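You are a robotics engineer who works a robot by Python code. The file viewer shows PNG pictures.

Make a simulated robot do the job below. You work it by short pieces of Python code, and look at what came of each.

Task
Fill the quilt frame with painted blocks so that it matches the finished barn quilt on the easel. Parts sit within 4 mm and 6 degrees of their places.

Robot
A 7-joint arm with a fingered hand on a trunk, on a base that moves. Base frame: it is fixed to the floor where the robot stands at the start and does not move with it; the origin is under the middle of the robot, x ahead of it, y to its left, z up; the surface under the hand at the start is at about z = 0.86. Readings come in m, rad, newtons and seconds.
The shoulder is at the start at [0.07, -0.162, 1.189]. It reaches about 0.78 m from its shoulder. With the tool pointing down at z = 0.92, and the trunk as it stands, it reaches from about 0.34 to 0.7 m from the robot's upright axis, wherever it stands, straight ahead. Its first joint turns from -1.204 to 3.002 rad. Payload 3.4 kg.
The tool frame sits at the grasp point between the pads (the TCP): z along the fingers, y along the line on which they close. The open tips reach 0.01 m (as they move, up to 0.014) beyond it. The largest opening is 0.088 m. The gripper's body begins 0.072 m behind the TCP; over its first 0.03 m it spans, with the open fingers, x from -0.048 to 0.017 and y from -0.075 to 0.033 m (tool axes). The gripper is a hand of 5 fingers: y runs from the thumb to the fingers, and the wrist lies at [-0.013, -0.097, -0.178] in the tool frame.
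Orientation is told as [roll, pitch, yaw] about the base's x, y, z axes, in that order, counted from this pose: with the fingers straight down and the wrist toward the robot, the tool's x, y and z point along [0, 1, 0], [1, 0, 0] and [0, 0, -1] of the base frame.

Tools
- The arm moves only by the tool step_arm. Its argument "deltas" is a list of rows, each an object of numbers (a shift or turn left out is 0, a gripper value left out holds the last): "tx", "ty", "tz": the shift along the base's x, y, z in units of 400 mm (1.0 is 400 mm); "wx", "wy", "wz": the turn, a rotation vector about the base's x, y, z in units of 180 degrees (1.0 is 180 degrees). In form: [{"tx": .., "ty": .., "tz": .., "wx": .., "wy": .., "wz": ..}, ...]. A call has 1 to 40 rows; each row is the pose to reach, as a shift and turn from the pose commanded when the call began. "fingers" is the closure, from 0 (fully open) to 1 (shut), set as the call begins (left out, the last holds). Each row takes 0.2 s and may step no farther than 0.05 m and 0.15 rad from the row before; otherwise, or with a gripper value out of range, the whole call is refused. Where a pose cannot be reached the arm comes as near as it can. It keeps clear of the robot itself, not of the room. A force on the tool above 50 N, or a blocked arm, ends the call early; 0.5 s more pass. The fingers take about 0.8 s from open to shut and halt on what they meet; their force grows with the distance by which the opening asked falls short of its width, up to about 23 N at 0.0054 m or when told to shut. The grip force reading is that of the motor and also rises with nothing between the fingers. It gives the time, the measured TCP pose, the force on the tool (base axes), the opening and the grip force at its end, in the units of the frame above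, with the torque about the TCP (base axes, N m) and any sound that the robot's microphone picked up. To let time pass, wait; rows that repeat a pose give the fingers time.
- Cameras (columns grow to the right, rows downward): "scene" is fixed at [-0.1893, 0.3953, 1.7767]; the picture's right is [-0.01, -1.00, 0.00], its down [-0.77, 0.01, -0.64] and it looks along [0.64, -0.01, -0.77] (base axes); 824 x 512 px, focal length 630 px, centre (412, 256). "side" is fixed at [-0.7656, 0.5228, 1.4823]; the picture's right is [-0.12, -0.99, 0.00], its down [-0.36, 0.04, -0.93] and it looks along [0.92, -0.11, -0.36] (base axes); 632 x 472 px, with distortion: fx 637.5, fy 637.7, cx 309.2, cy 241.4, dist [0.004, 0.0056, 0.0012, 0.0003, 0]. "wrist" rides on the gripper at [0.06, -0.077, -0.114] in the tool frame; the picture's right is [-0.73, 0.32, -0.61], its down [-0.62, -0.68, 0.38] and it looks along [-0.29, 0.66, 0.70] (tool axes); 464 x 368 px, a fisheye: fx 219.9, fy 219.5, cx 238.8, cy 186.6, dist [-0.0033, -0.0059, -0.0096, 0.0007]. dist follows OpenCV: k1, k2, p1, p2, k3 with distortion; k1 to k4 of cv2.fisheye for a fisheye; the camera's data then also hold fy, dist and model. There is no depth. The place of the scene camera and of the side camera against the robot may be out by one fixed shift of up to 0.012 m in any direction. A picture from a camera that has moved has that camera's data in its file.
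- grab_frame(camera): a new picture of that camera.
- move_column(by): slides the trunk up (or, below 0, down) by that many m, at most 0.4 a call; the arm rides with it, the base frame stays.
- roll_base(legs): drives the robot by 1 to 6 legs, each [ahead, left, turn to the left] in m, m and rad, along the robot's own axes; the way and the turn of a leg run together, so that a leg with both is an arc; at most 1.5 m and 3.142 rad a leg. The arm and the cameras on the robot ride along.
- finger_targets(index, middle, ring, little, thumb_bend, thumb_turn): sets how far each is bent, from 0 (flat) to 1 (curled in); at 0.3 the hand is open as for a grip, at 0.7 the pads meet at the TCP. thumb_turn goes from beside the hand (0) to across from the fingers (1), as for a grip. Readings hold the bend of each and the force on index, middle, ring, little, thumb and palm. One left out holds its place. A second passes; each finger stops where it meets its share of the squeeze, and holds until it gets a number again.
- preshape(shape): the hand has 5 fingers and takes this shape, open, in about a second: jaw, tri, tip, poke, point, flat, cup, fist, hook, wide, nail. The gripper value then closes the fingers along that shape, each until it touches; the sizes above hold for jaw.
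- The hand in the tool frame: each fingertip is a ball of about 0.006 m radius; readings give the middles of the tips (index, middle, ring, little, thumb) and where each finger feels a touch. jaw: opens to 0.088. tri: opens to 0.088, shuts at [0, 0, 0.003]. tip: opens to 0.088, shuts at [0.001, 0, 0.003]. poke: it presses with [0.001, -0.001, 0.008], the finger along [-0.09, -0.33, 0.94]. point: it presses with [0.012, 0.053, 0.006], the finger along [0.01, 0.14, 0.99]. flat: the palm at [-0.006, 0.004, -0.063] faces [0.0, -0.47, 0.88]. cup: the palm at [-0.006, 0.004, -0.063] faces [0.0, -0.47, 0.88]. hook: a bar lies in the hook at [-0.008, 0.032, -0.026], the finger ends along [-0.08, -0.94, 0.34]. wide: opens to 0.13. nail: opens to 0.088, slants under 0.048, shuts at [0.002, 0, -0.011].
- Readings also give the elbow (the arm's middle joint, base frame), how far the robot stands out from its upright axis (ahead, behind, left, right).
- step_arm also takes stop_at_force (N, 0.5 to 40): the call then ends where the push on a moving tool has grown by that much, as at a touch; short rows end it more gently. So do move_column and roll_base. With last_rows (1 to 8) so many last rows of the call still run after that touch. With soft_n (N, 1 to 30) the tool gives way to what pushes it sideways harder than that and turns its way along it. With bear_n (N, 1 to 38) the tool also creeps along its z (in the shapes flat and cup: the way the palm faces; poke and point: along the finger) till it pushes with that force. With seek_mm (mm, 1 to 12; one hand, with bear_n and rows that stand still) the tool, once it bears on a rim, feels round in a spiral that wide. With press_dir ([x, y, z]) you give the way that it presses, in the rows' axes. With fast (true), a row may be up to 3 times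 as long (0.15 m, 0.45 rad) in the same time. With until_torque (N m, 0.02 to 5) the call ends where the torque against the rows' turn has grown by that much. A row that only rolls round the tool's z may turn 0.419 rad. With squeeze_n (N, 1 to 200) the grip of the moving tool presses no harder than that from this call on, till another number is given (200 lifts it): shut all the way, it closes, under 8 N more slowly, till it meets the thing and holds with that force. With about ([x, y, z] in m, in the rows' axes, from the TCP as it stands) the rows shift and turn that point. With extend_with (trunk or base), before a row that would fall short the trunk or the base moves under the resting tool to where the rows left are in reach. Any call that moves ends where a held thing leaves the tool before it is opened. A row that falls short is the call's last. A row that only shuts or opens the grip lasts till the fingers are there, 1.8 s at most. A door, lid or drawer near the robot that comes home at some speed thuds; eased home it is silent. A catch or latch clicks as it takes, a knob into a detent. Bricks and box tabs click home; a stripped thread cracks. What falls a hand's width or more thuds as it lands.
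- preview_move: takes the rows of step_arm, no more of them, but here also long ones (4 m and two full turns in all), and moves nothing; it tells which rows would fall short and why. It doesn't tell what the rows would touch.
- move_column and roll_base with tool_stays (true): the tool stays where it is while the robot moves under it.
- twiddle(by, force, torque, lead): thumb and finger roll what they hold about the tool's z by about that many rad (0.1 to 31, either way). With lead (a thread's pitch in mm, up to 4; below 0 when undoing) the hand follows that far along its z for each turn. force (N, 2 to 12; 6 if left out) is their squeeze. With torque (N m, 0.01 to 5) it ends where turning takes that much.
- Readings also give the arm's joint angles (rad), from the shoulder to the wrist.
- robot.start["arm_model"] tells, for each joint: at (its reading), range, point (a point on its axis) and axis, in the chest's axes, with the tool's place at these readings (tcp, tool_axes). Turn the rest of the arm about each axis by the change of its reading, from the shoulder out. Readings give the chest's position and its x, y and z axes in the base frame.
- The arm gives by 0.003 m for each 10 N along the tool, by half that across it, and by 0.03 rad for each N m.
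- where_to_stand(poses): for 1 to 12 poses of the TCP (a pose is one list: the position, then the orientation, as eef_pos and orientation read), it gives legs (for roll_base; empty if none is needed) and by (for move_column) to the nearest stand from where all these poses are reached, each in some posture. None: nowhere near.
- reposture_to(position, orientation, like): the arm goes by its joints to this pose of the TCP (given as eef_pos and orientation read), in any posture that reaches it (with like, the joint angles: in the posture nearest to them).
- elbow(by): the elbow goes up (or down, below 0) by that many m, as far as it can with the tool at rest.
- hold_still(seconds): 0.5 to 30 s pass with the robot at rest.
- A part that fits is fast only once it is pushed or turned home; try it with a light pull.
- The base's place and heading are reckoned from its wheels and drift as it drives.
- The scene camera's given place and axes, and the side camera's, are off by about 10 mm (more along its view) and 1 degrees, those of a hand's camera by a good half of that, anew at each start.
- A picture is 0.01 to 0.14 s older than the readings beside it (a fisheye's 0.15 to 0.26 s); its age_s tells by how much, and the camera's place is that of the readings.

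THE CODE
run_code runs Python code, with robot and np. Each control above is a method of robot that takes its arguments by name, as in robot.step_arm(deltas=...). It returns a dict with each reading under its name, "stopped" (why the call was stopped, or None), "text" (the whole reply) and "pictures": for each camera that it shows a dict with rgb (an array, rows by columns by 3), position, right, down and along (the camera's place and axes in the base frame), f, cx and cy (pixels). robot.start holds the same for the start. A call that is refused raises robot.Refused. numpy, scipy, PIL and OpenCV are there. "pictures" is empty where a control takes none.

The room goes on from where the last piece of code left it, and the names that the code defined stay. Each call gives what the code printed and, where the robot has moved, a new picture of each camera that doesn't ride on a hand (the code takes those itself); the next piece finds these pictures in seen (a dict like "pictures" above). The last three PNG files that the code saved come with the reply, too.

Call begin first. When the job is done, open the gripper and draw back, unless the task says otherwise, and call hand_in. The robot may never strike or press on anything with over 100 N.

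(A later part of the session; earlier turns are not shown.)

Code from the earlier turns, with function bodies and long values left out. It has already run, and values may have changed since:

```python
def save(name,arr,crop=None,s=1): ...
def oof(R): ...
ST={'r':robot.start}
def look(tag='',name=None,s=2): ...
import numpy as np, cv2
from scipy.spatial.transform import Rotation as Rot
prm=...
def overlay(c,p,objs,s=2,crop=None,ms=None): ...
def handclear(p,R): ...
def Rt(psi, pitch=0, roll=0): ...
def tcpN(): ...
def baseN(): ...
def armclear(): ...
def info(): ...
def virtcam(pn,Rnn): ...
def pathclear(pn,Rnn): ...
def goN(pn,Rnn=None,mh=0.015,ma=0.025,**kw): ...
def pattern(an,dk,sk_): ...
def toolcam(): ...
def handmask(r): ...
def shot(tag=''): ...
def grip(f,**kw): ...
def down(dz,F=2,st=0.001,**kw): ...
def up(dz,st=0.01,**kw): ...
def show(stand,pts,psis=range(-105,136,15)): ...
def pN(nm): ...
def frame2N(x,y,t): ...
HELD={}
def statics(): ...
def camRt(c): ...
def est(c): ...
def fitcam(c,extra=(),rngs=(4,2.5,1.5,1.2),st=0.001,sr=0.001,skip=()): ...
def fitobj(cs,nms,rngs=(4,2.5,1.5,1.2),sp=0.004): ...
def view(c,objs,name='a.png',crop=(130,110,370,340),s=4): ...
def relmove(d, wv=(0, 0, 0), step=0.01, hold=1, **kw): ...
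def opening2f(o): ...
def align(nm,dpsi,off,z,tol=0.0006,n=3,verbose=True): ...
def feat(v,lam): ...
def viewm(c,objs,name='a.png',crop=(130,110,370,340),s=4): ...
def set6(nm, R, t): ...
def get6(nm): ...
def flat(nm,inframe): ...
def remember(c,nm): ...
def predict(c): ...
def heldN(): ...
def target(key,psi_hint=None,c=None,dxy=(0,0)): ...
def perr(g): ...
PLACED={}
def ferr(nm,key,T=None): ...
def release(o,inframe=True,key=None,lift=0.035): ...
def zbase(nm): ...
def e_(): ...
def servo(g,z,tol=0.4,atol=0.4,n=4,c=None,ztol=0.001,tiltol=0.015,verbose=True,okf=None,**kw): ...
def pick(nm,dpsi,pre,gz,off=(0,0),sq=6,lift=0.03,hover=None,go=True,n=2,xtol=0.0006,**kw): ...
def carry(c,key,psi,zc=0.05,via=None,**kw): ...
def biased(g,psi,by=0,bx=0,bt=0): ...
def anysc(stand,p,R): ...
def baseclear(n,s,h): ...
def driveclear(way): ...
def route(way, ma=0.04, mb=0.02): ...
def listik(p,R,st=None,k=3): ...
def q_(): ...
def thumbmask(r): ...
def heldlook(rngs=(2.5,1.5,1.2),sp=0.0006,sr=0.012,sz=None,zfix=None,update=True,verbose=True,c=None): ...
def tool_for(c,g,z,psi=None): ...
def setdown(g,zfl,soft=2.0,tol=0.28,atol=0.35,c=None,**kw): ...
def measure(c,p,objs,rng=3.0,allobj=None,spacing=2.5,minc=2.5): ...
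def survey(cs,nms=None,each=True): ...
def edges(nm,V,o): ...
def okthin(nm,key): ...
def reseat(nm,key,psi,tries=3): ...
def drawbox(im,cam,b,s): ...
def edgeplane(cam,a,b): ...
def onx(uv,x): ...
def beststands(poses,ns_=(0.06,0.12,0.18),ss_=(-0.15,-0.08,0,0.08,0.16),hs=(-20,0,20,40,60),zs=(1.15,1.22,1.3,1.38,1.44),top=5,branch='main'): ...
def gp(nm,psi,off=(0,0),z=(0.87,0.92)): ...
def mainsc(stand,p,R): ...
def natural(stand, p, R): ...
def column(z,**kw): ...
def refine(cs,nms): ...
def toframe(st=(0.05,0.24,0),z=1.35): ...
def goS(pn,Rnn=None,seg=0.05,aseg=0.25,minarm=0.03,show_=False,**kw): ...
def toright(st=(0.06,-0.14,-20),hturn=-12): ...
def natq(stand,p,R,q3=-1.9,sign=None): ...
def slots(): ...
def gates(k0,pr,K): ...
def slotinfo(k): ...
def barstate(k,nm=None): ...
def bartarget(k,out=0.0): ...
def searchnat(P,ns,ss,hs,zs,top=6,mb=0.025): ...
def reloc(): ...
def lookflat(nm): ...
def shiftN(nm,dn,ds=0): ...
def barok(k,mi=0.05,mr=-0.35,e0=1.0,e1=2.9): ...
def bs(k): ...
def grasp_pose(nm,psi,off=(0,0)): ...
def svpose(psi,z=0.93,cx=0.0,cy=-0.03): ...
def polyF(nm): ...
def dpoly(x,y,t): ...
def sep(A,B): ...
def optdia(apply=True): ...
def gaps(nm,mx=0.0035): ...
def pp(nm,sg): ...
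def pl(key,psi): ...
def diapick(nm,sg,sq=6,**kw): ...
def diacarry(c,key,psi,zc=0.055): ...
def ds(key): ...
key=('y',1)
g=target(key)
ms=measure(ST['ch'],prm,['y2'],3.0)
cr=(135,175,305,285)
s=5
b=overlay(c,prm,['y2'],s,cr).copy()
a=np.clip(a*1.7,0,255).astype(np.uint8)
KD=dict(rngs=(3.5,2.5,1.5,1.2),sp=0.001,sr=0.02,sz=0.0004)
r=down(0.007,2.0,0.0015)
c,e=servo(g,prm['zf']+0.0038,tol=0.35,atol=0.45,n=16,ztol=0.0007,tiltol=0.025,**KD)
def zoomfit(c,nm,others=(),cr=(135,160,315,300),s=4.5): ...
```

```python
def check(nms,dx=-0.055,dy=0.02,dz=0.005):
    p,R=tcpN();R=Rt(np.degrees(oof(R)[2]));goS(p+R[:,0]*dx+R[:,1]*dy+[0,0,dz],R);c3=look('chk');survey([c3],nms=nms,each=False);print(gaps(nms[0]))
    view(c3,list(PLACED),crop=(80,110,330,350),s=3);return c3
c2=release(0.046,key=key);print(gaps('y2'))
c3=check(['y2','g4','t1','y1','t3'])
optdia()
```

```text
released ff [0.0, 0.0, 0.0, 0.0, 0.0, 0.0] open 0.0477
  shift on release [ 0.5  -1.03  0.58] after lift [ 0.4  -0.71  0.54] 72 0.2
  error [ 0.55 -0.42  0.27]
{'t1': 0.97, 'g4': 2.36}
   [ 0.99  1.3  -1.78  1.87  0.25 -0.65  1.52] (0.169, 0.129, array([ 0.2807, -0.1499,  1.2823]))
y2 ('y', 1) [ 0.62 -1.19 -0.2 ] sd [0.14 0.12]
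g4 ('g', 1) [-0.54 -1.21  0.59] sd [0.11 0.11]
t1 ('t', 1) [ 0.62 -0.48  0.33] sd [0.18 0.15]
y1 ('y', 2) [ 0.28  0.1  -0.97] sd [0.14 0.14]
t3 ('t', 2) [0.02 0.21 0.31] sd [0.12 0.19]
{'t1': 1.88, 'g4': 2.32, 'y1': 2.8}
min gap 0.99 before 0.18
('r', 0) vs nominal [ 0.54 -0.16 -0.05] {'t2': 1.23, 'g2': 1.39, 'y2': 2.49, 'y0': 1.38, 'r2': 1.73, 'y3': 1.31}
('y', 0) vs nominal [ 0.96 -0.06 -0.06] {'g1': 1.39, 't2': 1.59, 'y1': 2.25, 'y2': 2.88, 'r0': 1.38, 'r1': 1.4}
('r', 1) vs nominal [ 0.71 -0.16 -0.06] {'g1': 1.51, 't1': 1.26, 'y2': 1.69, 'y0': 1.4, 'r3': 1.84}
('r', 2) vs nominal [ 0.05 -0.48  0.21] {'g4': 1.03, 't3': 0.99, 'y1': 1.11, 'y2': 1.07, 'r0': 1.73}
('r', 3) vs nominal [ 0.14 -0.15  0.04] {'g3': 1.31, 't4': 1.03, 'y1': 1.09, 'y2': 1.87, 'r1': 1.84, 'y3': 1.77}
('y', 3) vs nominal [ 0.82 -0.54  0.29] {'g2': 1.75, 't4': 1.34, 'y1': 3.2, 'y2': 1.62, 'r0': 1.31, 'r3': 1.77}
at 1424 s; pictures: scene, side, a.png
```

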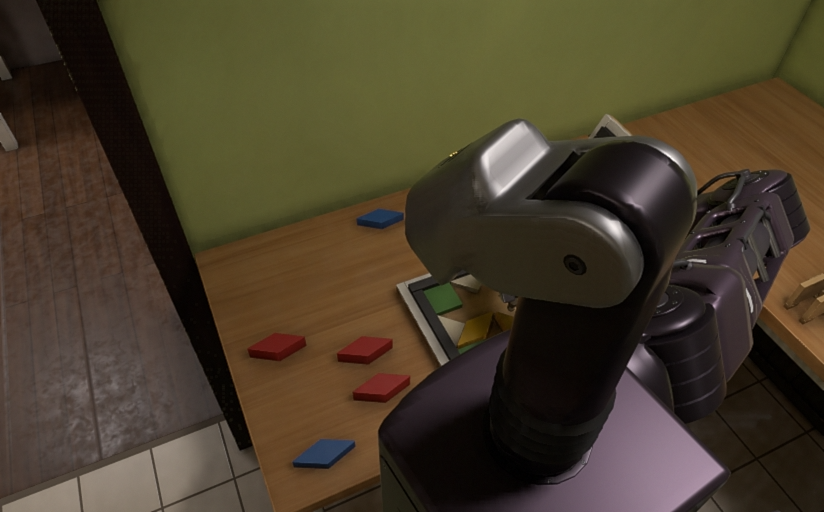

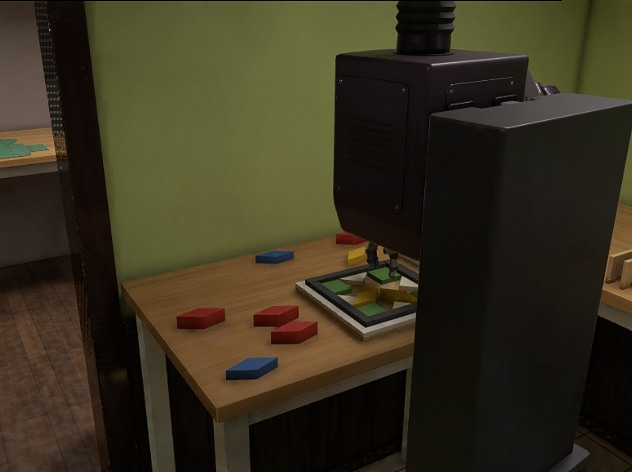

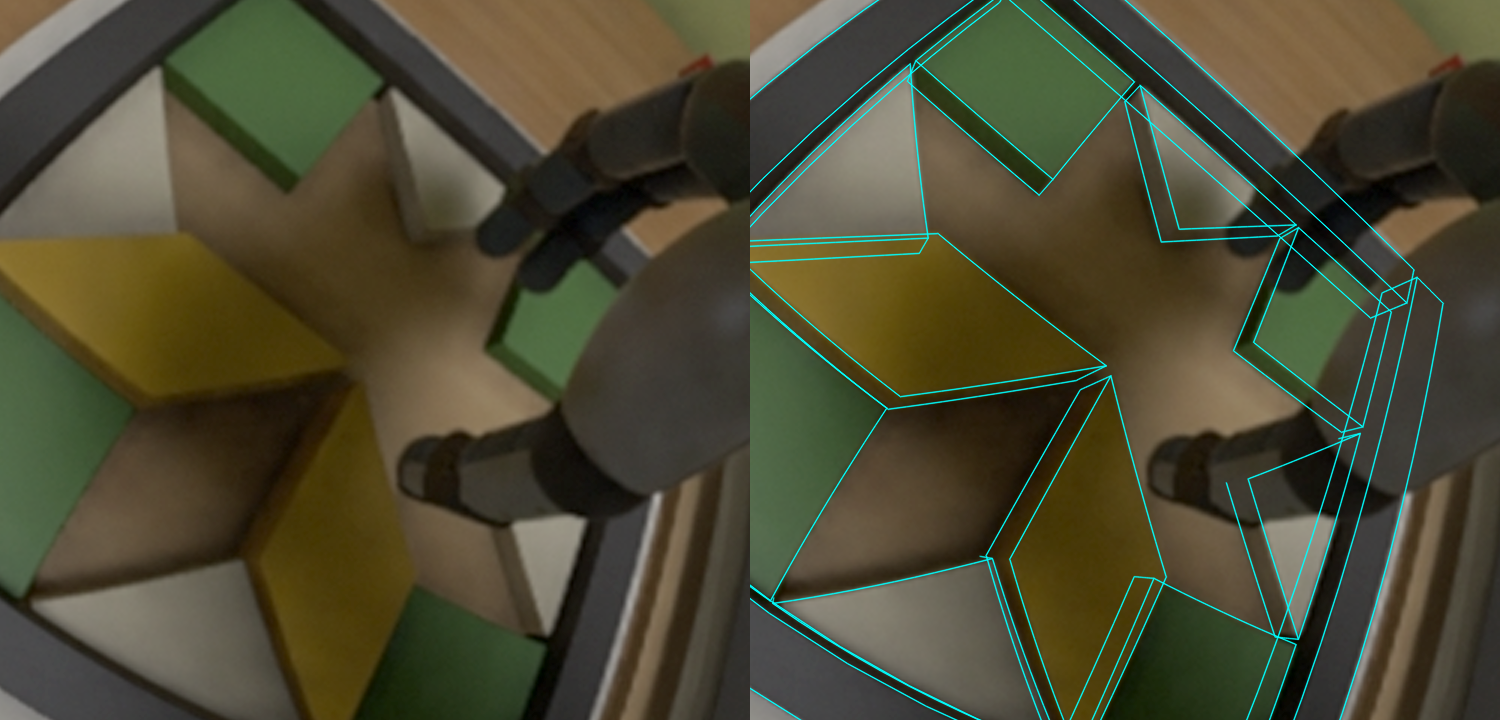

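```python
P_,ps=pp('y3',-1)
for st in [(0.1,0.18,0,1.22),(0.1,0.18,15,1.22),(0.14,0.2,10,1.28),(0.14,0.2,10,1.33),(0.12,0.24,10,1.26),(0.15,0.15,10,1.33),(0.15,0.1,10,1.36)]:
    print(st,round(baseclear(*st[:3]),3))
    for p in P_: print('    ',natural(st,*p))
for ro in(0,-8,-15):
    print(ro,natural((0.14,0.2,10,1.3),P_[0][0],Rt(ps,0,ro)))
```

```text
(0.1, 0.18, 0, 1.22) 0.086
     (array([ 1.42,  0.74, -1.95,  1.13,  1.36, -0.48,  0.48]), np.float64(0.054), np.float64(0.62), array([ 0.41, -0.17,  1.17]), 'worst cl', np.float64(0.026))
     (array([ 1.59,  0.79, -2.01,  1.25,  1.41, -0.58,  0.49]), np.float64(0.078), np.float64(0.56), array([ 0.41, -0.18,  1.21]), 'worst cl', np.float64(0.034))
(0.1, 0.18, 15, 1.22) 0.086
     (array([ 1.41,  1.14, -1.94,  1.34,  1.21, -0.46,  0.63]), np.float64(0.052), np.float64(0.62), array([ 0.42, -0.18,  1.19]), 'worst cl', np.float64(0.018))
     (array([ 1.55,  1.22, -1.91,  1.45,  1.26, -0.62,  0.56]), np.float64(0.066), np.float64(0.65), array([ 0.41, -0.19,  1.21]), 'worst cl', np.float64(0.025))
(0.14, 0.2, 10, 1.28) 0.043
     (array([ 1.32,  1.05, -2.06,  1.31,  0.97, -0.3 ,  0.88]), np.float64(0.065), np.float64(0.51), array([ 0.45, -0.17,  1.22]), 'worst cl', np.float64(0.035))
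     (array([ 1.51,  1.14, -2.08,  1.47,  1.09, -0.44,  0.75]), np.float64(0.092), np.float64(0.49), array([ 0.43, -0.19,  1.26]), 'worst cl', np.float64(0.042))
(0.14, 0.2, 10, 1.33) 0.043
     (array([ 1.18,  0.94, -2.04,  1.13,  0.91, -0.19,  0.96]), np.float64(0.065), np.float64(0.53), array([ 0.46, -0.15,  1.24]), 'worst cl', np.float64(0.057))
     (array([ 1.28,  1.08, -1.94,  1.35,  1.01, -0.36,  0.79]), np.float64(0.094), np.float64(0.62), array([ 0.44, -0.18,  1.27]), 'worst cl', np.float64(0.06))
(0.12, 0.24, 10, 1.26) 0.034
     (array([ 1.36,  1.05, -2.06,  1.15,  1.57, -0.28,  0.26]), np.float64(0.065), np.float64(0.5), array([ 0.43, -0.13,  1.21]), 'worst cl', np.float64(0.057))
     (array([ 1.45,  1.16, -1.93,  1.31,  1.44, -0.47,  0.32]), np.float64(0.094), np.float64(0.64), array([ 0.41, -0.15,  1.23]), 'worst cl', np.float64(0.063))
(0.15, 0.15, 10, 1.33) 0.071
     (array([ 1.14,  0.93, -1.94,  1.29,  0.59, -0.36,  1.25]), np.float64(0.065), np.float64(0.63), array([ 0.47, -0.19,  1.24]), 'worst cl', np.float64(0.028))
     (array([ 1.29,  1.05, -1.94,  1.49,  0.74, -0.48,  1.1 ]), np.float64(0.087), np.float64(0.62), array([ 0.46, -0.22,  1.27]), 'worst cl', np.float64(0.027))
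(0.15, 0.1, 10, 1.36) 0.111
     (array([ 1.1 ,  0.79, -1.96,  1.23,  0.44, -0.41,  1.46]), np.float64(0.061), np.float64(0.61), array([ 0.48, -0.21,  1.24]), 'worst cl', np.float64(0.018))
     (array([ 1.24,  0.91, -1.97,  1.46,  0.57, -0.53,  1.33]), np.float64(0.085), np.float64(0.6), array([ 0.48, -0.24,  1.28]), 'worst cl', np.float64(0.014))
0 (array([ 1.24,  1.01, -2.  ,  1.25,  0.96, -0.27,  0.88]), np.float64(0.065), np.float64(0.57), array([ 0.45, -0.16,  1.23]), 'worst cl', np.float64(0.044))
-8 (array([ 1.21,  1.01, -1.93,  1.32,  0.66, -0.45,  1.07]), np.float64(0.084), np.float64(0.63), array([ 0.45, -0.16,  1.22]), 'worst cl', np.float64(0.052))
-15 (array([ 1.24,  0.97, -1.99,  1.36,  0.51, -0.58,  1.18]), np.float64(0.094), np.float64(0.58), array([ 0.46, -0.15,  1.23]), 'worst cl', np.float64(0.057))
at 1424 s; pictures: none, as the robot has not moved
```

```python
goS((0.56,0.06,1.04),Rt(5))
route([(0.056,0.225,8),(0.11,0.225,8)]);c0=reloc()
column(1.25);print(q_(),armclear())
goS((0.70,-0.02,0.95),Rt(ps),show_=True);c0=reloc()
goS((*P_[0][0][:2],0.925),Rt(ps),show_=True,seg=0.03)
c=look('b');refine([c0,c],['y3']);info()
view(c,['y3'],crop=(130,110,370,340),s=3)
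```

```text
[ 1.26  1.28 -1.7   2.04  0.65 -0.89  1.2 ] (0.207, 0.23, array([ 0.3006, -0.1455,  1.313 ]))
route clearance 0.164 0.051 tcp z 1.042
stand 75 [np.float64(0.0043), np.float64(0.026), np.float64(0.0519)] med 0.145 n 852 inl 0.97
t 1430.3 tcpN [0.6105 0.0044 1.0408] rpy [ 0.  -0.2  4.5] F [-0.5, 0.1, -0.2] open 0.0482 ff [0.0, 0.0, 0.1, 0.0, 0.0, 0.0] q [1.262, 1.283, -1.705, 2.039, 0.648, -0.885, 1.194] clear (0.165, 0.181, array([ 0.35  , -0.1969,  1.3133])) base [0.112 0.224 7.882 1.353]
[ 1.26  1.28 -1.7   2.04  0.65 -0.89  1.19] (0.085, 0.132, array([ 0.3486, -0.1969,  1.2107]))
   [ 1.3   1.22 -1.68  1.84  0.82 -0.8   0.99] (0.083, 0.127, array([ 0.368 , -0.1856,  1.2107]))
   [ 1.33  1.13 -1.68  1.62  0.99 -0.72  0.77] (0.086, 0.127, array([ 0.3903, -0.17  ,  1.2091]))
stand 75 [np.float64(0.0049), np.float64(0.0252), np.float64(0.0553)] med 0.264 n 504 inl 0.86
t 1435.2 tcpN [ 0.7012 -0.0195  0.9473] rpy [-0.  -0.5  8.5] F [0.0, -0.4, -0.4] open 0.0482 ff [0.0, 0.0, 0.0, 0.1, 0.0, 0.1] q [1.332, 1.131, -1.677, 1.616, 0.986, -0.717, 0.768] clear (0.085, 0.127, array([ 0.3912, -0.1716,  1.2091])) base [0.111 0.221 8.077 1.25 ]
   [ 1.32  1.13 -1.68  1.52  1.07 -0.66  0.65] (0.084, 0.109, array([ 0.3916, -0.1707,  1.2075]))
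   [ 1.36  1.11 -1.75  1.4   1.21 -0.6   0.52] (0.083, 0.089, array([ 0.3968, -0.1672,  1.2078]))
   [ 1.34  1.09 -1.74  1.29  1.32 -0.55  0.38] (0.077, 0.075, array([ 0.4009, -0.1631,  1.2029]))
refine 0.19 {'y3': [0.1, 0.3, -0.3]}
t 1438.2 tcpN [ 0.7318 -0.0789  0.9254] rpy [-0.   0.   8.3] F [0.8, 0.9, 0.1] open 0.0482 ff [0.0, 0.0, 0.1, 0.0, 0.0, 0.0] q [1.339, 1.086, -1.744, 1.293, 1.323, -0.553, 0.379] clear (0.077, 0.075, array([ 0.4005, -0.1632,  1.2028])) base [0.111 0.221 8.083 1.247]
at 1438 s; pictures: scene, side, a.png
```

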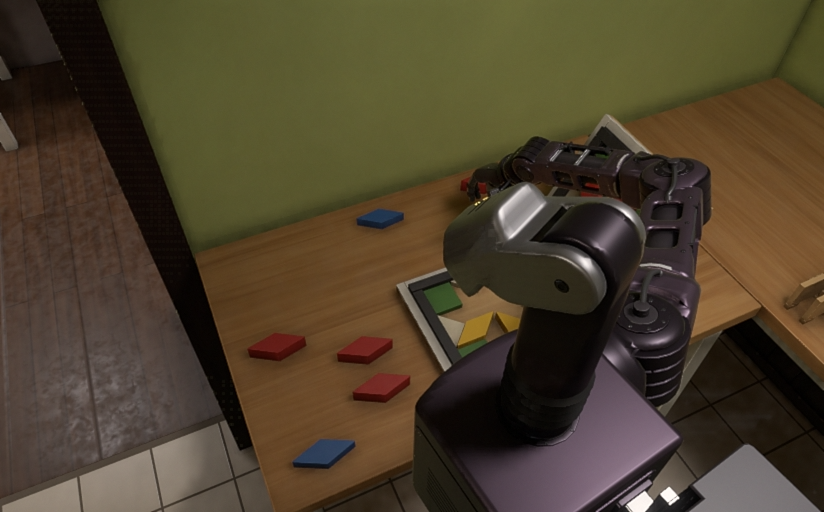

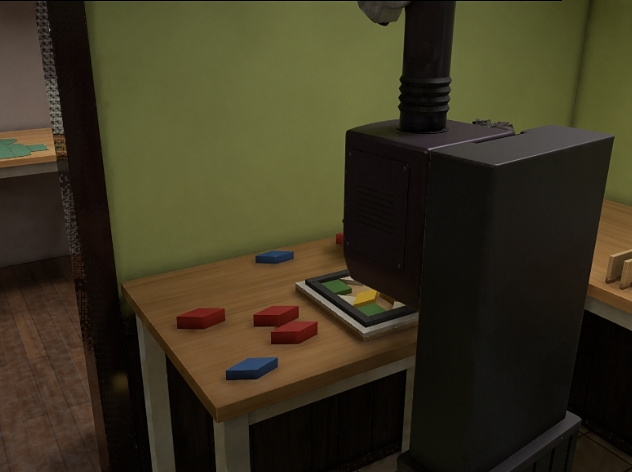

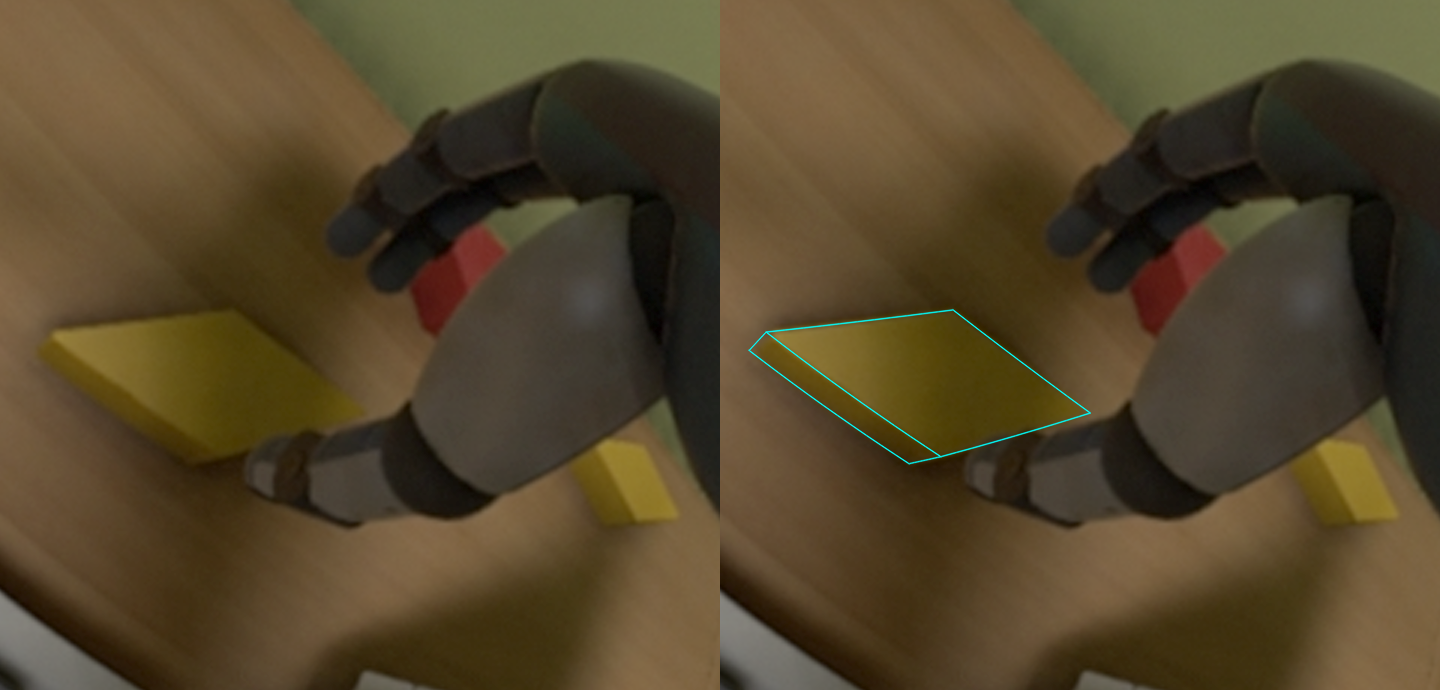

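```python
c=diapick('y3',-1,lift=0.045);info()
goS((0.66,0.0,0.96),Rt(5),show_=True);column(1.35)
route([(0.06,0.22,8)]);c=reloc();c=heldlook(**KD)
key=('y',3)
c=diacarry(c,key,0)
g=target(key)
c,e=servo(g,prm['zf']+0.027,tol=0.8,atol=0.8,n=5,tiltol=0.025,**KD);ds(key)
zoomfit(c,'y3',['g2','t4','y1','y2'])
```

```text
aligned [-0.5 -1.  -0.8] [-0.2  0.1  0.4]
  at grasp 2 [-0.5  0.7  0.4] ff [0.0, 0.1, 0.1, 0.0, 0.1, 0.0]
  closed 0.0328 [3.0, 2.9, 0.0, 0.1, 5.9, 0.1] moved [-2.3 -0.3 -0.4] 57 0.18 touch [[0.0079, 0.0162, 0.0026], [-0.0071, 0.0161, 0.0037], None, None, [0.0001, -0.0216, 0.003]]
held y3 cam 202 0.1 obj 52 0.28 slip(tool) [0.5 0.1 0.2] [-0.   0.4  1. ] in tool [ 3.9 -1.7 20.3] pose [  0.7283  -0.0761 119.6172] z 0.9035 tilt [-0.1 -0.3] ff [2.7, 2.9, 0.0, 0.0, 5.9, 0.0] open 0.0333
t 1452.8 tcpN [ 0.7311 -0.0806  0.9244] rpy [ 0.  -0.1  7.7] F [-0.1, -0.8, 0.1] open 0.0333 ff [2.7, 2.9, 0.0, 0.0, 5.9, 0.0] q [1.314, 1.084, -1.724, 1.29, 1.302, -0.55, 0.396] clear (0.077, 0.073, array([ 0.3998, -0.1637,  1.2044])) base [0.111 0.221 8.083 1.252]
   [ 1.33  1.14 -1.71  1.5   1.08 -0.64  0.66] (0.083, 0.093, array([ 0.3861, -0.1754,  1.211 ]))
   [ 1.32  1.18 -1.68  1.69  0.93 -0.75  0.86] (0.084, 0.12, array([ 0.3789, -0.1812,  1.2133]))
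   [ 1.32  1.2  -1.66  1.86  0.83 -0.87  1.01] (0.085, 0.142, array([ 0.3735, -0.1853,  1.2152]))
route clearance 0.146 0.052 tcp z 1.057
stand 76 [np.float64(0.0047), np.float64(0.0264), np.float64(0.0543)] med 0.134 n 829 inl 0.96
t 1459.1 tcpN [0.6095 0.     1.0576] rpy [-0.1  0.2  5. ] F [0.6, -0.1, -0.2] open 0.0333 ff [2.8, 2.9, 0.0, 0.0, 5.8, 0.0] q [1.363, 1.199, -1.702, 1.859, 0.838, -0.862, 1.019] clear (0.179, 0.185, array([ 0.3247, -0.1838,  1.3137])) base [0.061 0.224 7.789 1.347]
held y3 cam 820 0.13 obj 53 0.15 slip(tool) [-0.  -0.3 -0. ] [ 0.  -0.2 -0.4] in tool [ 3.9 -2.  20.2] pose [  0.6067   0.0036 117.3567] z 1.0371 tilt [ 0.4 -0.2] ff [2.8, 2.9, 0.1, 0.1, 5.8, 0.0] open 0.0333
   [ 1.    1.26 -1.71  1.87  0.34 -0.71  1.44] (0.132, 0.098, array([ 0.2899, -0.1976,  1.2775]))
stand 76 [np.float64(0.0024), np.float64(0.0264), np.float64(0.0549)] med 0.159 n 1197 inl 0.96
t 1463.3 tcpN [ 0.5389 -0.0367  0.9461] rpy [-0.1 -0.3  0.3] F [0.0, -0.1, -0.6] open 0.0334 ff [3.0, 2.9, 0.0, 0.0, 5.9, 0.1] q [1.0, 1.265, -1.714, 1.868, 0.347, -0.707, 1.433] clear (0.134, 0.099, array([ 0.2882, -0.1967,  1.2777])) base [0.059 0.225 7.824 1.347]
held y3 cam 1187 0.16 obj 41 0.12 slip(tool) [0.5 0.1 0. ] [0.  0.1 0.1] in tool [ 4.4 -1.9 20.3] pose [  0.5391  -0.0345 112.4486] z 0.9259 tilt [ 0.  -0.1] ff [3.0, 2.9, 0.0, 0.0, 5.9, 0.1] open 0.0334
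  servo 5 (-0.17 -0.48 -0.43|28.4) (-0.00 0.78 -1.18|0.8) (-0.22 -0.73 1.12|0.4) (0.13 -0.57 1.02|-0.3) (0.36 -0.38 0.66|0.3) tilt [0.2 0. ] F [-0.23, 0.03, -0.01] in tool [ 4.2 -1.6 20.1]
   err [ 0.36 -0.38  0.66] z 27.3 tilt [0.2 0. ] {'g2': 0.94, 't4': 1.4, 'y1': 3.0, 'y2': 1.58} ff [2.6, 3.2, 0.0, 0.0, 5.9, 0.1]
at 1469 s; pictures: scene, side, a.png
```

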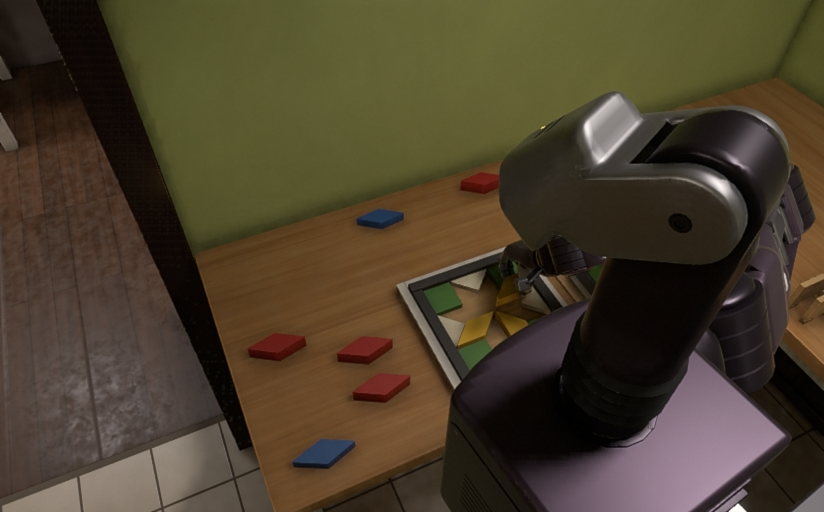

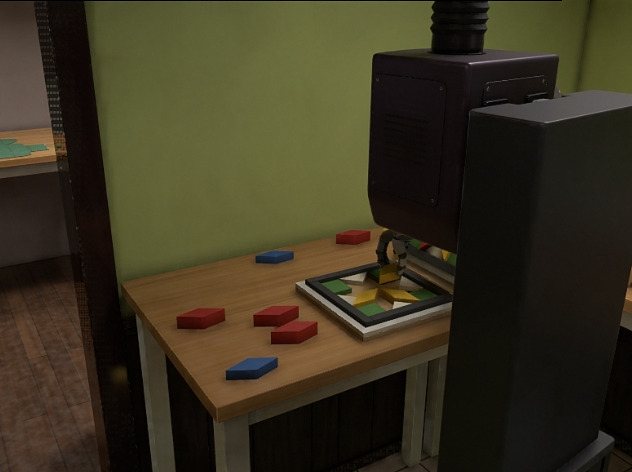

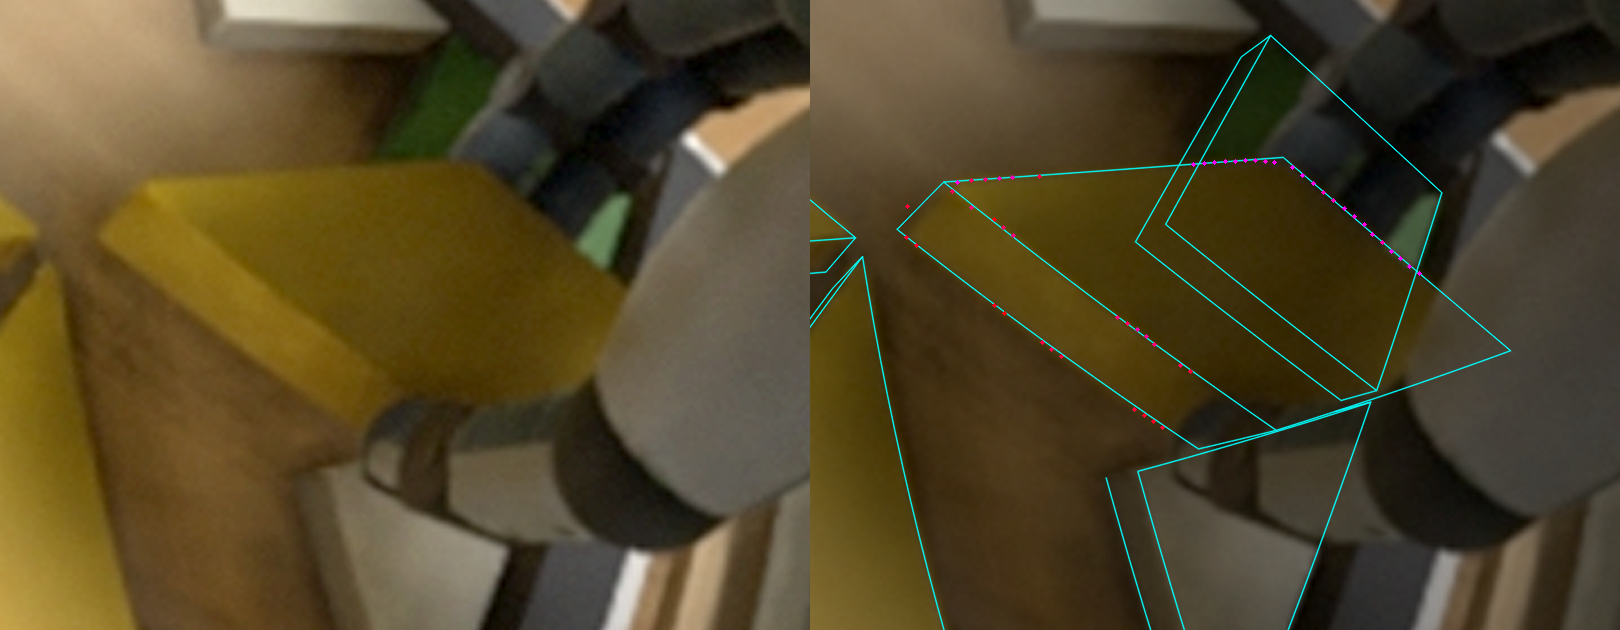

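```python
if '_measure0' not in globals(): _measure0=measure
def measure(c,p,objs,*a,**k):
    out=[]
    for m in _measure0(c,p,objs,*a,**k):
        if m['nm'][0] in 'ryb':
            I,J=m['I'],m['J'];keep=~((np.abs(I-J)==4)&(I%2==0))
            if not keep.any(): continue
            m={k_:(v[keep] if isinstance(v,np.ndarray) else v) for k_,v in m.items()}
        out.append(m)
    return out
c,e=servo(g,prm['zf']+0.0225,tol=0.6,atol=0.7,n=6,tiltol=0.025,**KD);ds(key)
c,e=servo(g,prm['zf']+0.0135,tol=0.5,atol=0.6,n=8,tiltol=0.025,**KD);ds(key)
r=down(0.007,2.0,0.0015);print(r['stopped']);c=heldlook(**KD);ds(key)
zoomfit(c,'y3',['g2','t4','y1','y2'])
```

```text
servo 7 (-0.93 -0.36 0.14|0.2) (-0.19 0.33 1.99|-0.3) (-0.62 -0.41 -0.17|-0.1) (0.71 0.45 -1.43|0.3) (0.43 0.83 -1.02|0.8) NOT CONVERGED tilt [ 0.4 -0.1] F [0.02, -0.09, -0.29] in tool [ 4.5 -2.1 19.9]
   err [ 0.43  0.83 -1.02] z 23.3 tilt [ 0.4 -0.1] {'g2': 1.19, 't4': 1.41, 'y2': 2.9} ff [3.0, 3.1, 0.1, 0.1, 6.0, 0.0]
  servo 2 (0.17 0.71 -0.55|9.8) (-0.18 -0.24 -0.10|-0.6) tilt [-0.1  0.4] F [0.23, -0.05, -0.48] in tool [ 4.4 -2.3 19.9]
   err [-0.18 -0.24 -0.1 ] z 12.9 tilt [-0.1  0.4] {'g2': 1.92, 't4': 0.96, 'y1': 3.1, 'y2': 1.52} ff [3.1, 2.9, 0.0, 0.0, 6.0, 0.0]
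None
held y3 cam 1138 0.17 obj 61 0.1 slip(tool) [-0.2  0.  -0. ] [-0.  -0.6  0.2] in tool [ 4.2 -2.3 19.9] pose [  0.539   -0.034  112.4496] z 0.876 tilt [0.1 0.9] ff [3.1, 3.0, 0.0, 0.0, 6.0, 0.0] open 0.0332
   err [-0.12 -0.14 -0.3 ] z 5.6 tilt [0.1 0.9] {'g2': 1.83, 't4': 0.92, 'y1': 3.32, 'y2': 1.74} ff [3.1, 3.0, 0.0, 0.0, 6.0, 0.0]
at 1478 s; pictures: scene, side, a.png
```

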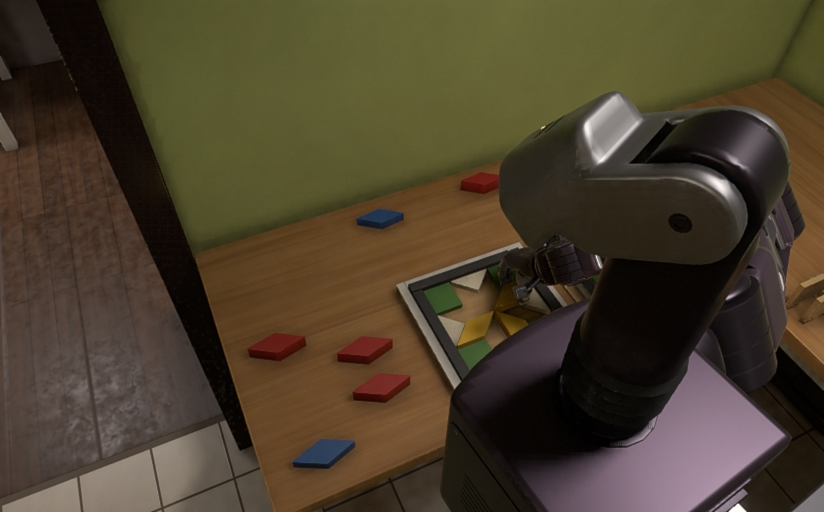

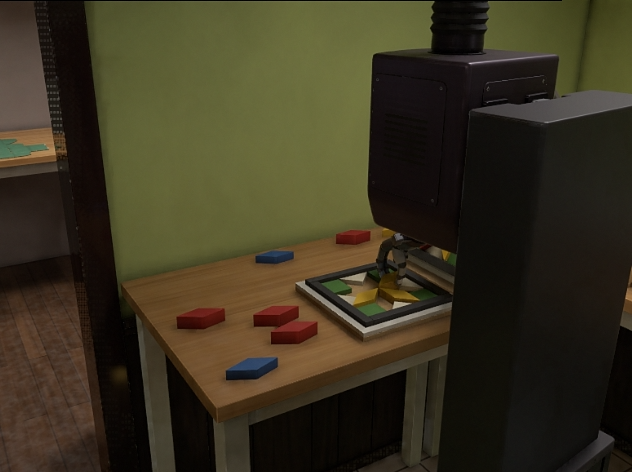

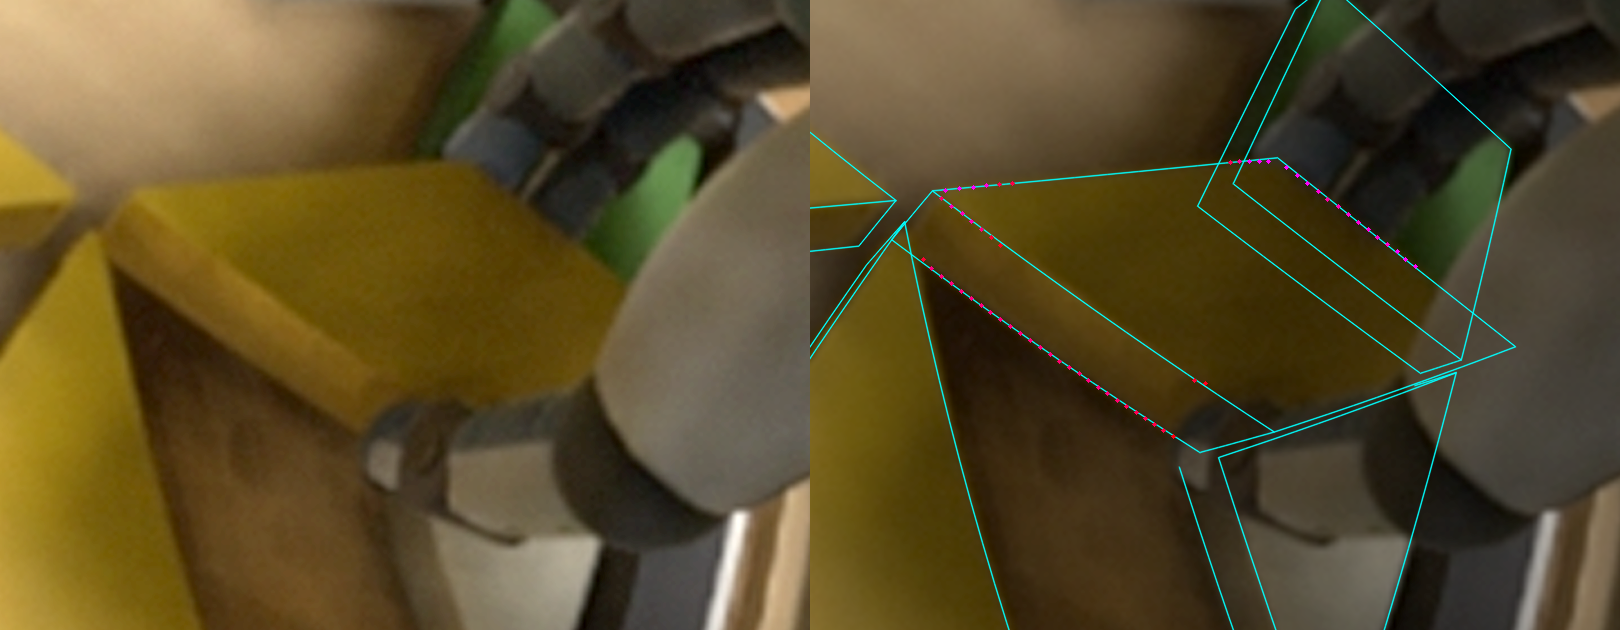

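```python
grip(1.0,squeeze_n=2.5)
c,e=servo(g,prm['zf']+0.0038,tol=0.35,atol=0.45,n=16,ztol=0.0007,tiltol=0.025,**KD);ds(key)
c2=release(0.046,key=key);print(gaps('y3'))
c3=check(['y3','g2','t4','y1','y2','g3'],dx=-0.03,dy=0.03)
optdia()
```

```text
servo 7 (0.67 0.04 0.08|0.1) (-0.28 -0.60 0.82|0.5) (-0.32 0.50 0.83|-0.1) (-0.77 0.04 0.33|-0.3) (-0.79 -0.12 0.50|-0.2) (0.05 -0.03 -0.10|-0.6) tilt [-0.2  0. ] F [0.46, -0.51, 1.36] in tool [ 4.1 -2.7 20. ]
   err [ 0.05 -0.03 -0.1 ] z 3.2 tilt [-0.2  0. ] {'g2': 1.69, 't4': 1.27, 'y1': 3.33, 'y2': 1.75} ff [1.2, 3.0, 0.0, 0.0, 2.6, 0.0]
  released ff [0.0, 2.2, 0.1, 0.0, 0.0, 0.0] open 0.0481
  shift on release [-0.15 -0.27 -0.87] after lift [-0.34 -0.12 -1.04] 59 0.13
  error [-0.29 -0.15 -1.15]
{'g2': 1.89, 't4': 0.1, 'y2': 2.3}
   [ 1.04  1.22 -1.74  1.67  0.45 -0.56  1.32] (0.112, 0.065, array([ 0.2996, -0.1892,  1.2736]))
y3 ('y', 3) [-0.13 -0.22 -1.27] sd [0.13 0.15]
g2 ('g', 3) [ 0.52  0.55 -0.2 ] sd [0.38 0.28]
t4 ('t', 3) [-0.15  0.27 -0.28] sd [0.17 0.16]
y1 ('y', 2) [ 0.69  0.04 -0.9 ] sd [0.2  0.15]
y2 ('y', 1) [ 0.89 -1.6   0.19] sd [0.33 0.18]
g3 ('g', 2) [-0.92 -0.62  0.91] sd [0.37 0.52]
{'g2': 1.64, 't4': 0.8, 'y2': 1.97}
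min gap 1.0 before 0.18
('r', 0) vs nominal [ 0.57  0.02 -0.2 ] {'t2': 1.07, 'g2': 1.25, 'y2': 1.98, 'y3': 1.12, 'y0': 1.32, 'r2': 1.93}
('y', 0) vs nominal [ 1.13  0.06 -0.19] {'g1': 1.37, 't2': 1.46, 'y1': 2.48, 'y2': 2.42, 'y3': 2.84, 'r0': 1.32, 'r1': 1.3}
('r', 1) vs nominal [0.86 0.08 0.04] {'g1': 1.34, 't1': 1.22, 'y2': 1.35, 'y0': 1.3, 'r3': 1.96}
('r', 2) vs nominal [ 0.03 -0.46  0.31] {'g4': 1.08, 't3': 1.0, 'y1': 1.19, 'y2': 1.07, 'r0': 1.93}
('r', 3) vs nominal [-0.23 -0.36 -0.57] {'g3': 1.67, 't4': 1.16, 'y1': 1.19, 'y2': 2.31, 'y3': 2.15, 'r1': 1.96}
at 1493 s; pictures: scene, side, a.png
```

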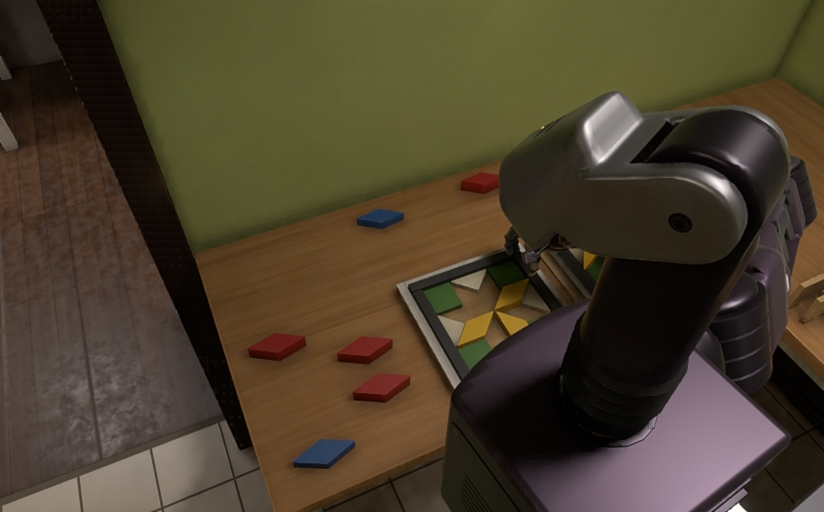

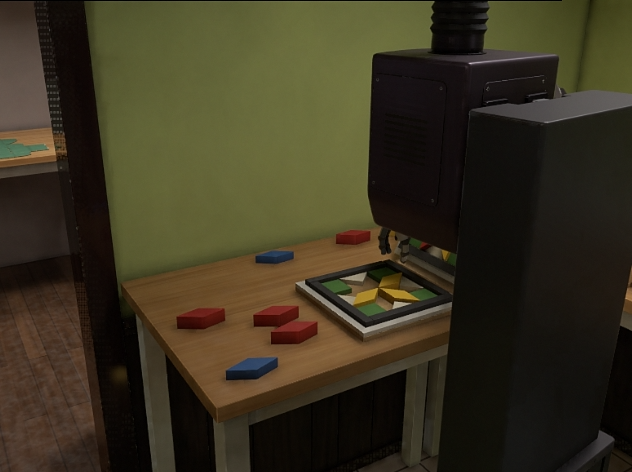

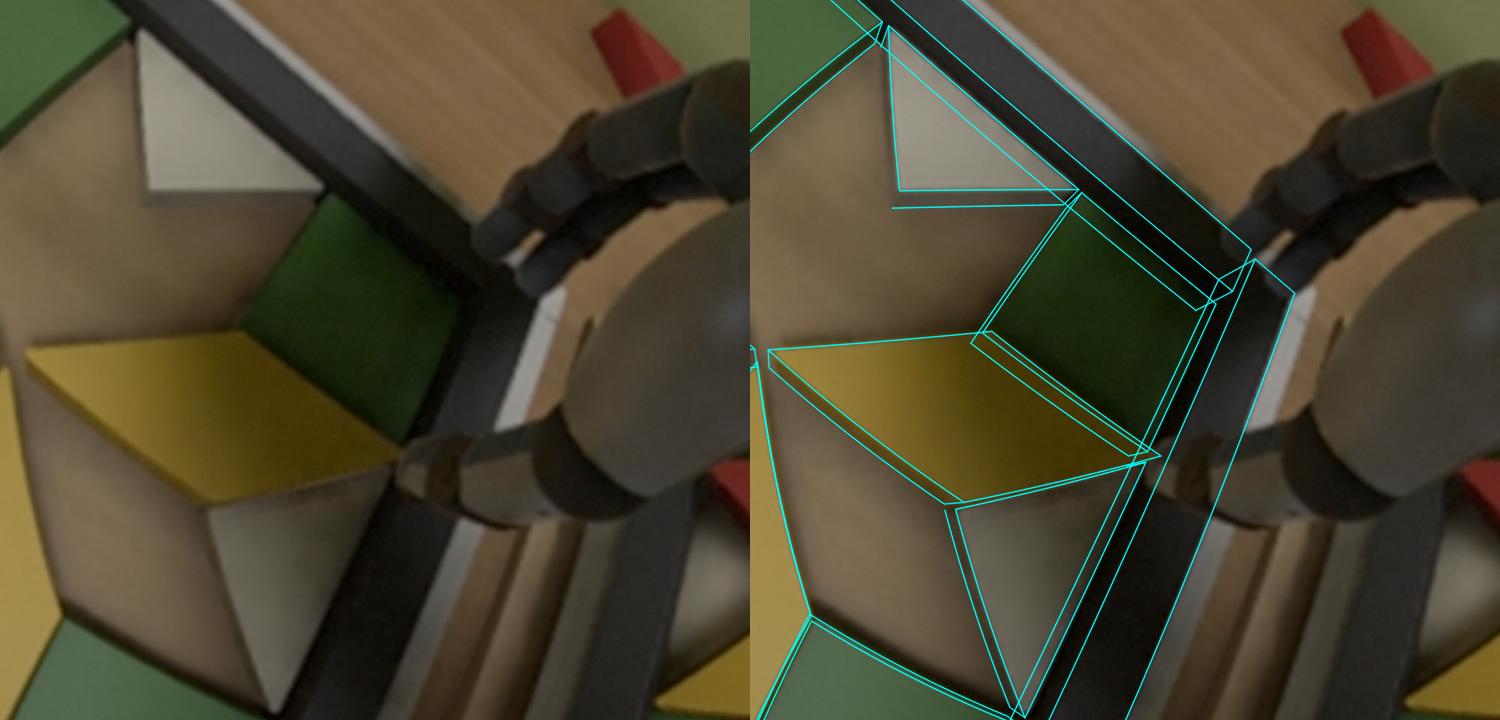

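```python
P_,ps=pp('y4',1);print(ps,P_[0][0],[round(handclear(np.array(p[0]),p[1]),3) for p in P_])
searchnat(P_,(0.15,0.18,0.2),(-0.15,-0.13),(-10,5,20,35),(1.16,1.22,1.28),top=5,mb=0.012)
for ang in(0,8,15,22):
    R=Rt(ps)@Rot.from_euler('y',np.radians(ang)).as_matrix()
    print(ang,np.round(R@[0,0,-1],2),round(handclear(np.array(P_[0][0]),R),3),[natural(st,P_[0][0],R) for st in[(0.18,-0.14,10,1.22)]])
```

```text
29.959459104307385 (np.float64(0.833892129173224), np.float64(-0.2731770585978971), 0.878) [np.float64(0.017), np.float64(0.017)]
(np.float64(0.18), (0.18, -0.15, 20, 1.16), array([ 1.65,  1.06, -2.08,  1.41,  1.5 , -0.51,  0.28]), np.float64(0.03), 0.028)
(np.float64(0.18), (0.2, -0.15, 5, 1.16), array([ 1.62,  0.7 , -2.05,  1.32,  1.54, -0.52,  0.28]), np.float64(0.03), 0.028)
(np.float64(0.18), (0.2, -0.15, 20, 1.22), array([ 1.49,  1.05, -2.05,  1.43,  1.3 , -0.4 ,  0.45]), np.float64(0.03), 0.028)
(np.float64(0.18), (0.2, -0.15, 35, 1.22), array([ 1.53,  1.44, -2.13,  1.55,  1.24, -0.35,  0.48]), np.float64(0.03), 0.028)
(np.float64(0.18), (0.2, -0.13, 5, 1.16), array([ 1.61,  0.74, -2.04,  1.31,  1.6 , -0.51,  0.19]), np.float64(0.03), np.float64(0.047))
0 [0. 0. 1.] 0.017 [(array([ 1.42,  0.75, -1.95,  1.15,  1.61, -0.44,  0.09]), np.float64(0.027), np.float64(0.61), array([ 0.54, -0.43,  1.17]), 'worst cl', np.float64(-0.048))]
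8 [ 0.07 -0.12  0.99] 0.013 [(array([ 1.43,  0.73, -2.  ,  1.03,  2.13, -0.45, -0.31]), np.float64(0.046), np.float64(0.57), array([ 0.55, -0.43,  1.17]), 'worst cl', np.float64(-0.033))]
15 [ 0.13 -0.22  0.97] 0.009 [(array([ 1.28,  0.73, -1.71,  0.89,  2.16, -0.63, -0.45]), np.float64(0.049), np.float64(0.7), array([ 0.54, -0.43,  1.15]), 'worst cl', np.float64(-0.036))]
22 [ 0.19 -0.32  0.93] 0.006 [(array([ 1.16,  0.68, -1.42,  0.72,  2.15, -0.82, -0.56]), np.float64(0.035), np.float64(0.6), array([ 0.54, -0.41,  1.12]), 'worst cl', np.float64(-0.028))]
at 1493 s; pictures: none, as the robot has not moved
```

```python
R6=Rt(ps)@Rot.from_euler('y',np.radians(6)).as_matrix()
Py=[(P_[0][0],R6),((P_[0][0][0],P_[0][0][1],0.905),R6),((0.825,-0.42,0.92),R6)]
searchnat(Py,(0.17,0.19,0.21),(-0.15,-0.135),(5,15,25,35),(1.16,1.2,1.24,1.28),top=8,mb=0.015)
```

```text
(np.float64(0.26), (0.21, -0.15, 15, 1.2), array([ 1.53,  0.97, -2.05,  1.39,  1.63, -0.41,  0.2 ]), np.float64(0.046), np.float64(0.025))
(np.float64(0.26), (0.21, -0.135, 15, 1.2), array([ 1.52,  1.  , -2.04,  1.38,  1.69, -0.41,  0.11]), np.float64(0.044), np.float64(0.037))
(np.float64(0.258), (0.19, -0.15, 25, 1.2), array([ 1.49,  1.19, -2.  ,  1.39,  1.69, -0.42,  0.09]), np.float64(0.043), 0.028)
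(np.float64(0.258), (0.21, -0.15, 5, 1.2), array([ 1.5 ,  0.7 , -2.01,  1.25,  1.74, -0.44,  0.08]), np.float64(0.043), np.float64(0.025))
(np.float64(0.252), (0.19, -0.15, 15, 1.2), array([ 1.48,  0.92, -1.98,  1.27,  1.76, -0.45,  0.04]), np.float64(0.042), 0.028)
(np.float64(0.252), (0.21, -0.135, 5, 1.2), array([ 1.49,  0.73, -2.  ,  1.24,  1.8 , -0.45,  0.01]), np.float64(0.042), np.float64(0.037))
(np.float64(0.246), (0.17, -0.15, 25, 1.2), array([ 1.52,  1.12, -2.06,  1.26,  1.91, -0.41, -0.09]), np.float64(0.041), 0.028)
(np.float64(0.246), (0.19, -0.15, 5, 1.16), array([ 1.57,  0.68, -1.99,  1.18,  1.86, -0.54, -0.01]), np.float64(0.041), 0.028)
at 1493 s; pictures: none, as the robot has not moved
```

```python
goS((0.55,0.0,1.0),Rt(0))
c=toright((0.06,-0.13,12))
route([(0.2,-0.135,12)],mb=0.012)
c=reloc()
goS((0.73,-0.48,1.21),Rt(15),seg=0.06)
column(1.21);print(q_(),armclear())
c0=reloc()
goS((0.82,-0.42,0.93),R6,show_=True,seg=0.04)
c=look('b');refine([c0,c],['y4']);info()
view(c,['y4','r4'],crop=(20,40,400,340),s=2)
```

```text
[ 1.19  1.25 -1.75  2.01  0.5  -0.89  1.37] (0.159, 0.155, array([ 0.302 , -0.1927,  1.2939]))
route clearance 0.111 0.048 tcp z 1.209
   [ 1.36  1.91 -1.61  2.2   1.2  -0.74  0.48] (0.298, 0.175, array([ 0.1504, -0.5872,  1.4496]))
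stand 79 [np.float64(0.003), np.float64(0.0266), np.float64(0.0598)] med 0.163 n 174 inl 0.93
t 1508.2 tcpN [ 0.4834 -0.4599  1.2092] rpy [ 0.3  0.1 10.4] F [1.1, 0.8, 0.3] open 0.0472 ff [0.1, 0.1, 0.0, 0.0, 0.0, 0.1] q [1.36, 1.909, -1.607, 2.197, 1.199, -0.74, 0.483] clear (0.298, 0.175, array([ 0.1546, -0.5892,  1.4495])) base [ 0.061 -0.133 12.226  1.435]
route clearance 0.175 0.043 tcp z 1.209
stand 80 [np.float64(0.0036), np.float64(0.0286), np.float64(0.0599)] med 0.16 n 67 inl 0.97
t 1510.7 tcpN [ 0.6224 -0.4597  1.2097] rpy [ 0.3  0.1 10.3] F [0.2, -1.1, -0.5] open 0.0472 ff [0.1, 0.0, 0.0, 0.1, 0.1, 0.0] q [1.36, 1.909, -1.607, 2.197, 1.197, -0.74, 0.483] clear (0.285, 0.175, array([ 0.2944, -0.5888,  1.4503])) base [ 0.203 -0.129 12.234  1.436]
   [ 1.34  1.6  -1.52  1.73  1.48 -0.75  0.12] (0.213, 0.121, array([ 0.3875, -0.5778,  1.4327]))
[ 1.34  1.6  -1.52  1.73  1.47 -0.74  0.12] (0.095, 0.114, array([ 0.3873, -0.5753,  1.2091]))
stand 80 [np.float64(0.0023), np.float64(0.027), np.float64(0.0635)] med 0.138 n 85 inl 0.99
t 1517.6 tcpN [ 0.7298 -0.4809  0.9832] rpy [ 0.  -0.2 15.2] F [-0.6, 0.1, 0.0] open 0.0472 ff [0.1, 0.1, 0.1, 0.1, 0.0, 0.0] q [1.337, 1.602, -1.52, 1.733, 1.471, -0.742, 0.122] clear (0.096, 0.115, array([ 0.3877, -0.5768,  1.2089])) base [ 0.202 -0.131 12.441  1.213]
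   [ 1.32  1.5  -1.52  1.62  1.56 -0.73  0.  ] (0.094, 0.1, array([ 0.4158, -0.5672,  1.201 ]))
   [ 1.29  1.4  -1.52  1.48  1.69 -0.72 -0.16] (0.087, 0.075, array([ 0.4435, -0.5543,  1.1913]))
   [ 1.27  1.3  -1.49  1.35  1.8  -0.74 -0.3 ] (0.08, 0.054, array([ 0.4689, -0.5389,  1.1813]))
   [ 1.23  1.17 -1.45  1.16  1.92 -0.78 -0.48] (0.072, 0.026, array([ 0.4967, -0.5169,  1.1669]))
refine 0.11 {'y4': [-0.2, -0.3, 0.2]}
t 1522.2 tcpN [ 0.8214 -0.4178  0.9302] rpy [ 6.   0.1 29.8] F [0.3, -0.5, 0.2] open 0.0472 ff [0.0, 0.0, 0.0, 0.0, 0.0, 0.0] q [1.23, 1.173, -1.452, 1.164, 1.916, -0.777, -0.483] clear (0.072, 0.026, array([ 0.4965, -0.5163,  1.167 ])) base [ 0.202 -0.131 12.429  1.213]
at 1522 s; pictures: scene, side, a.png
```

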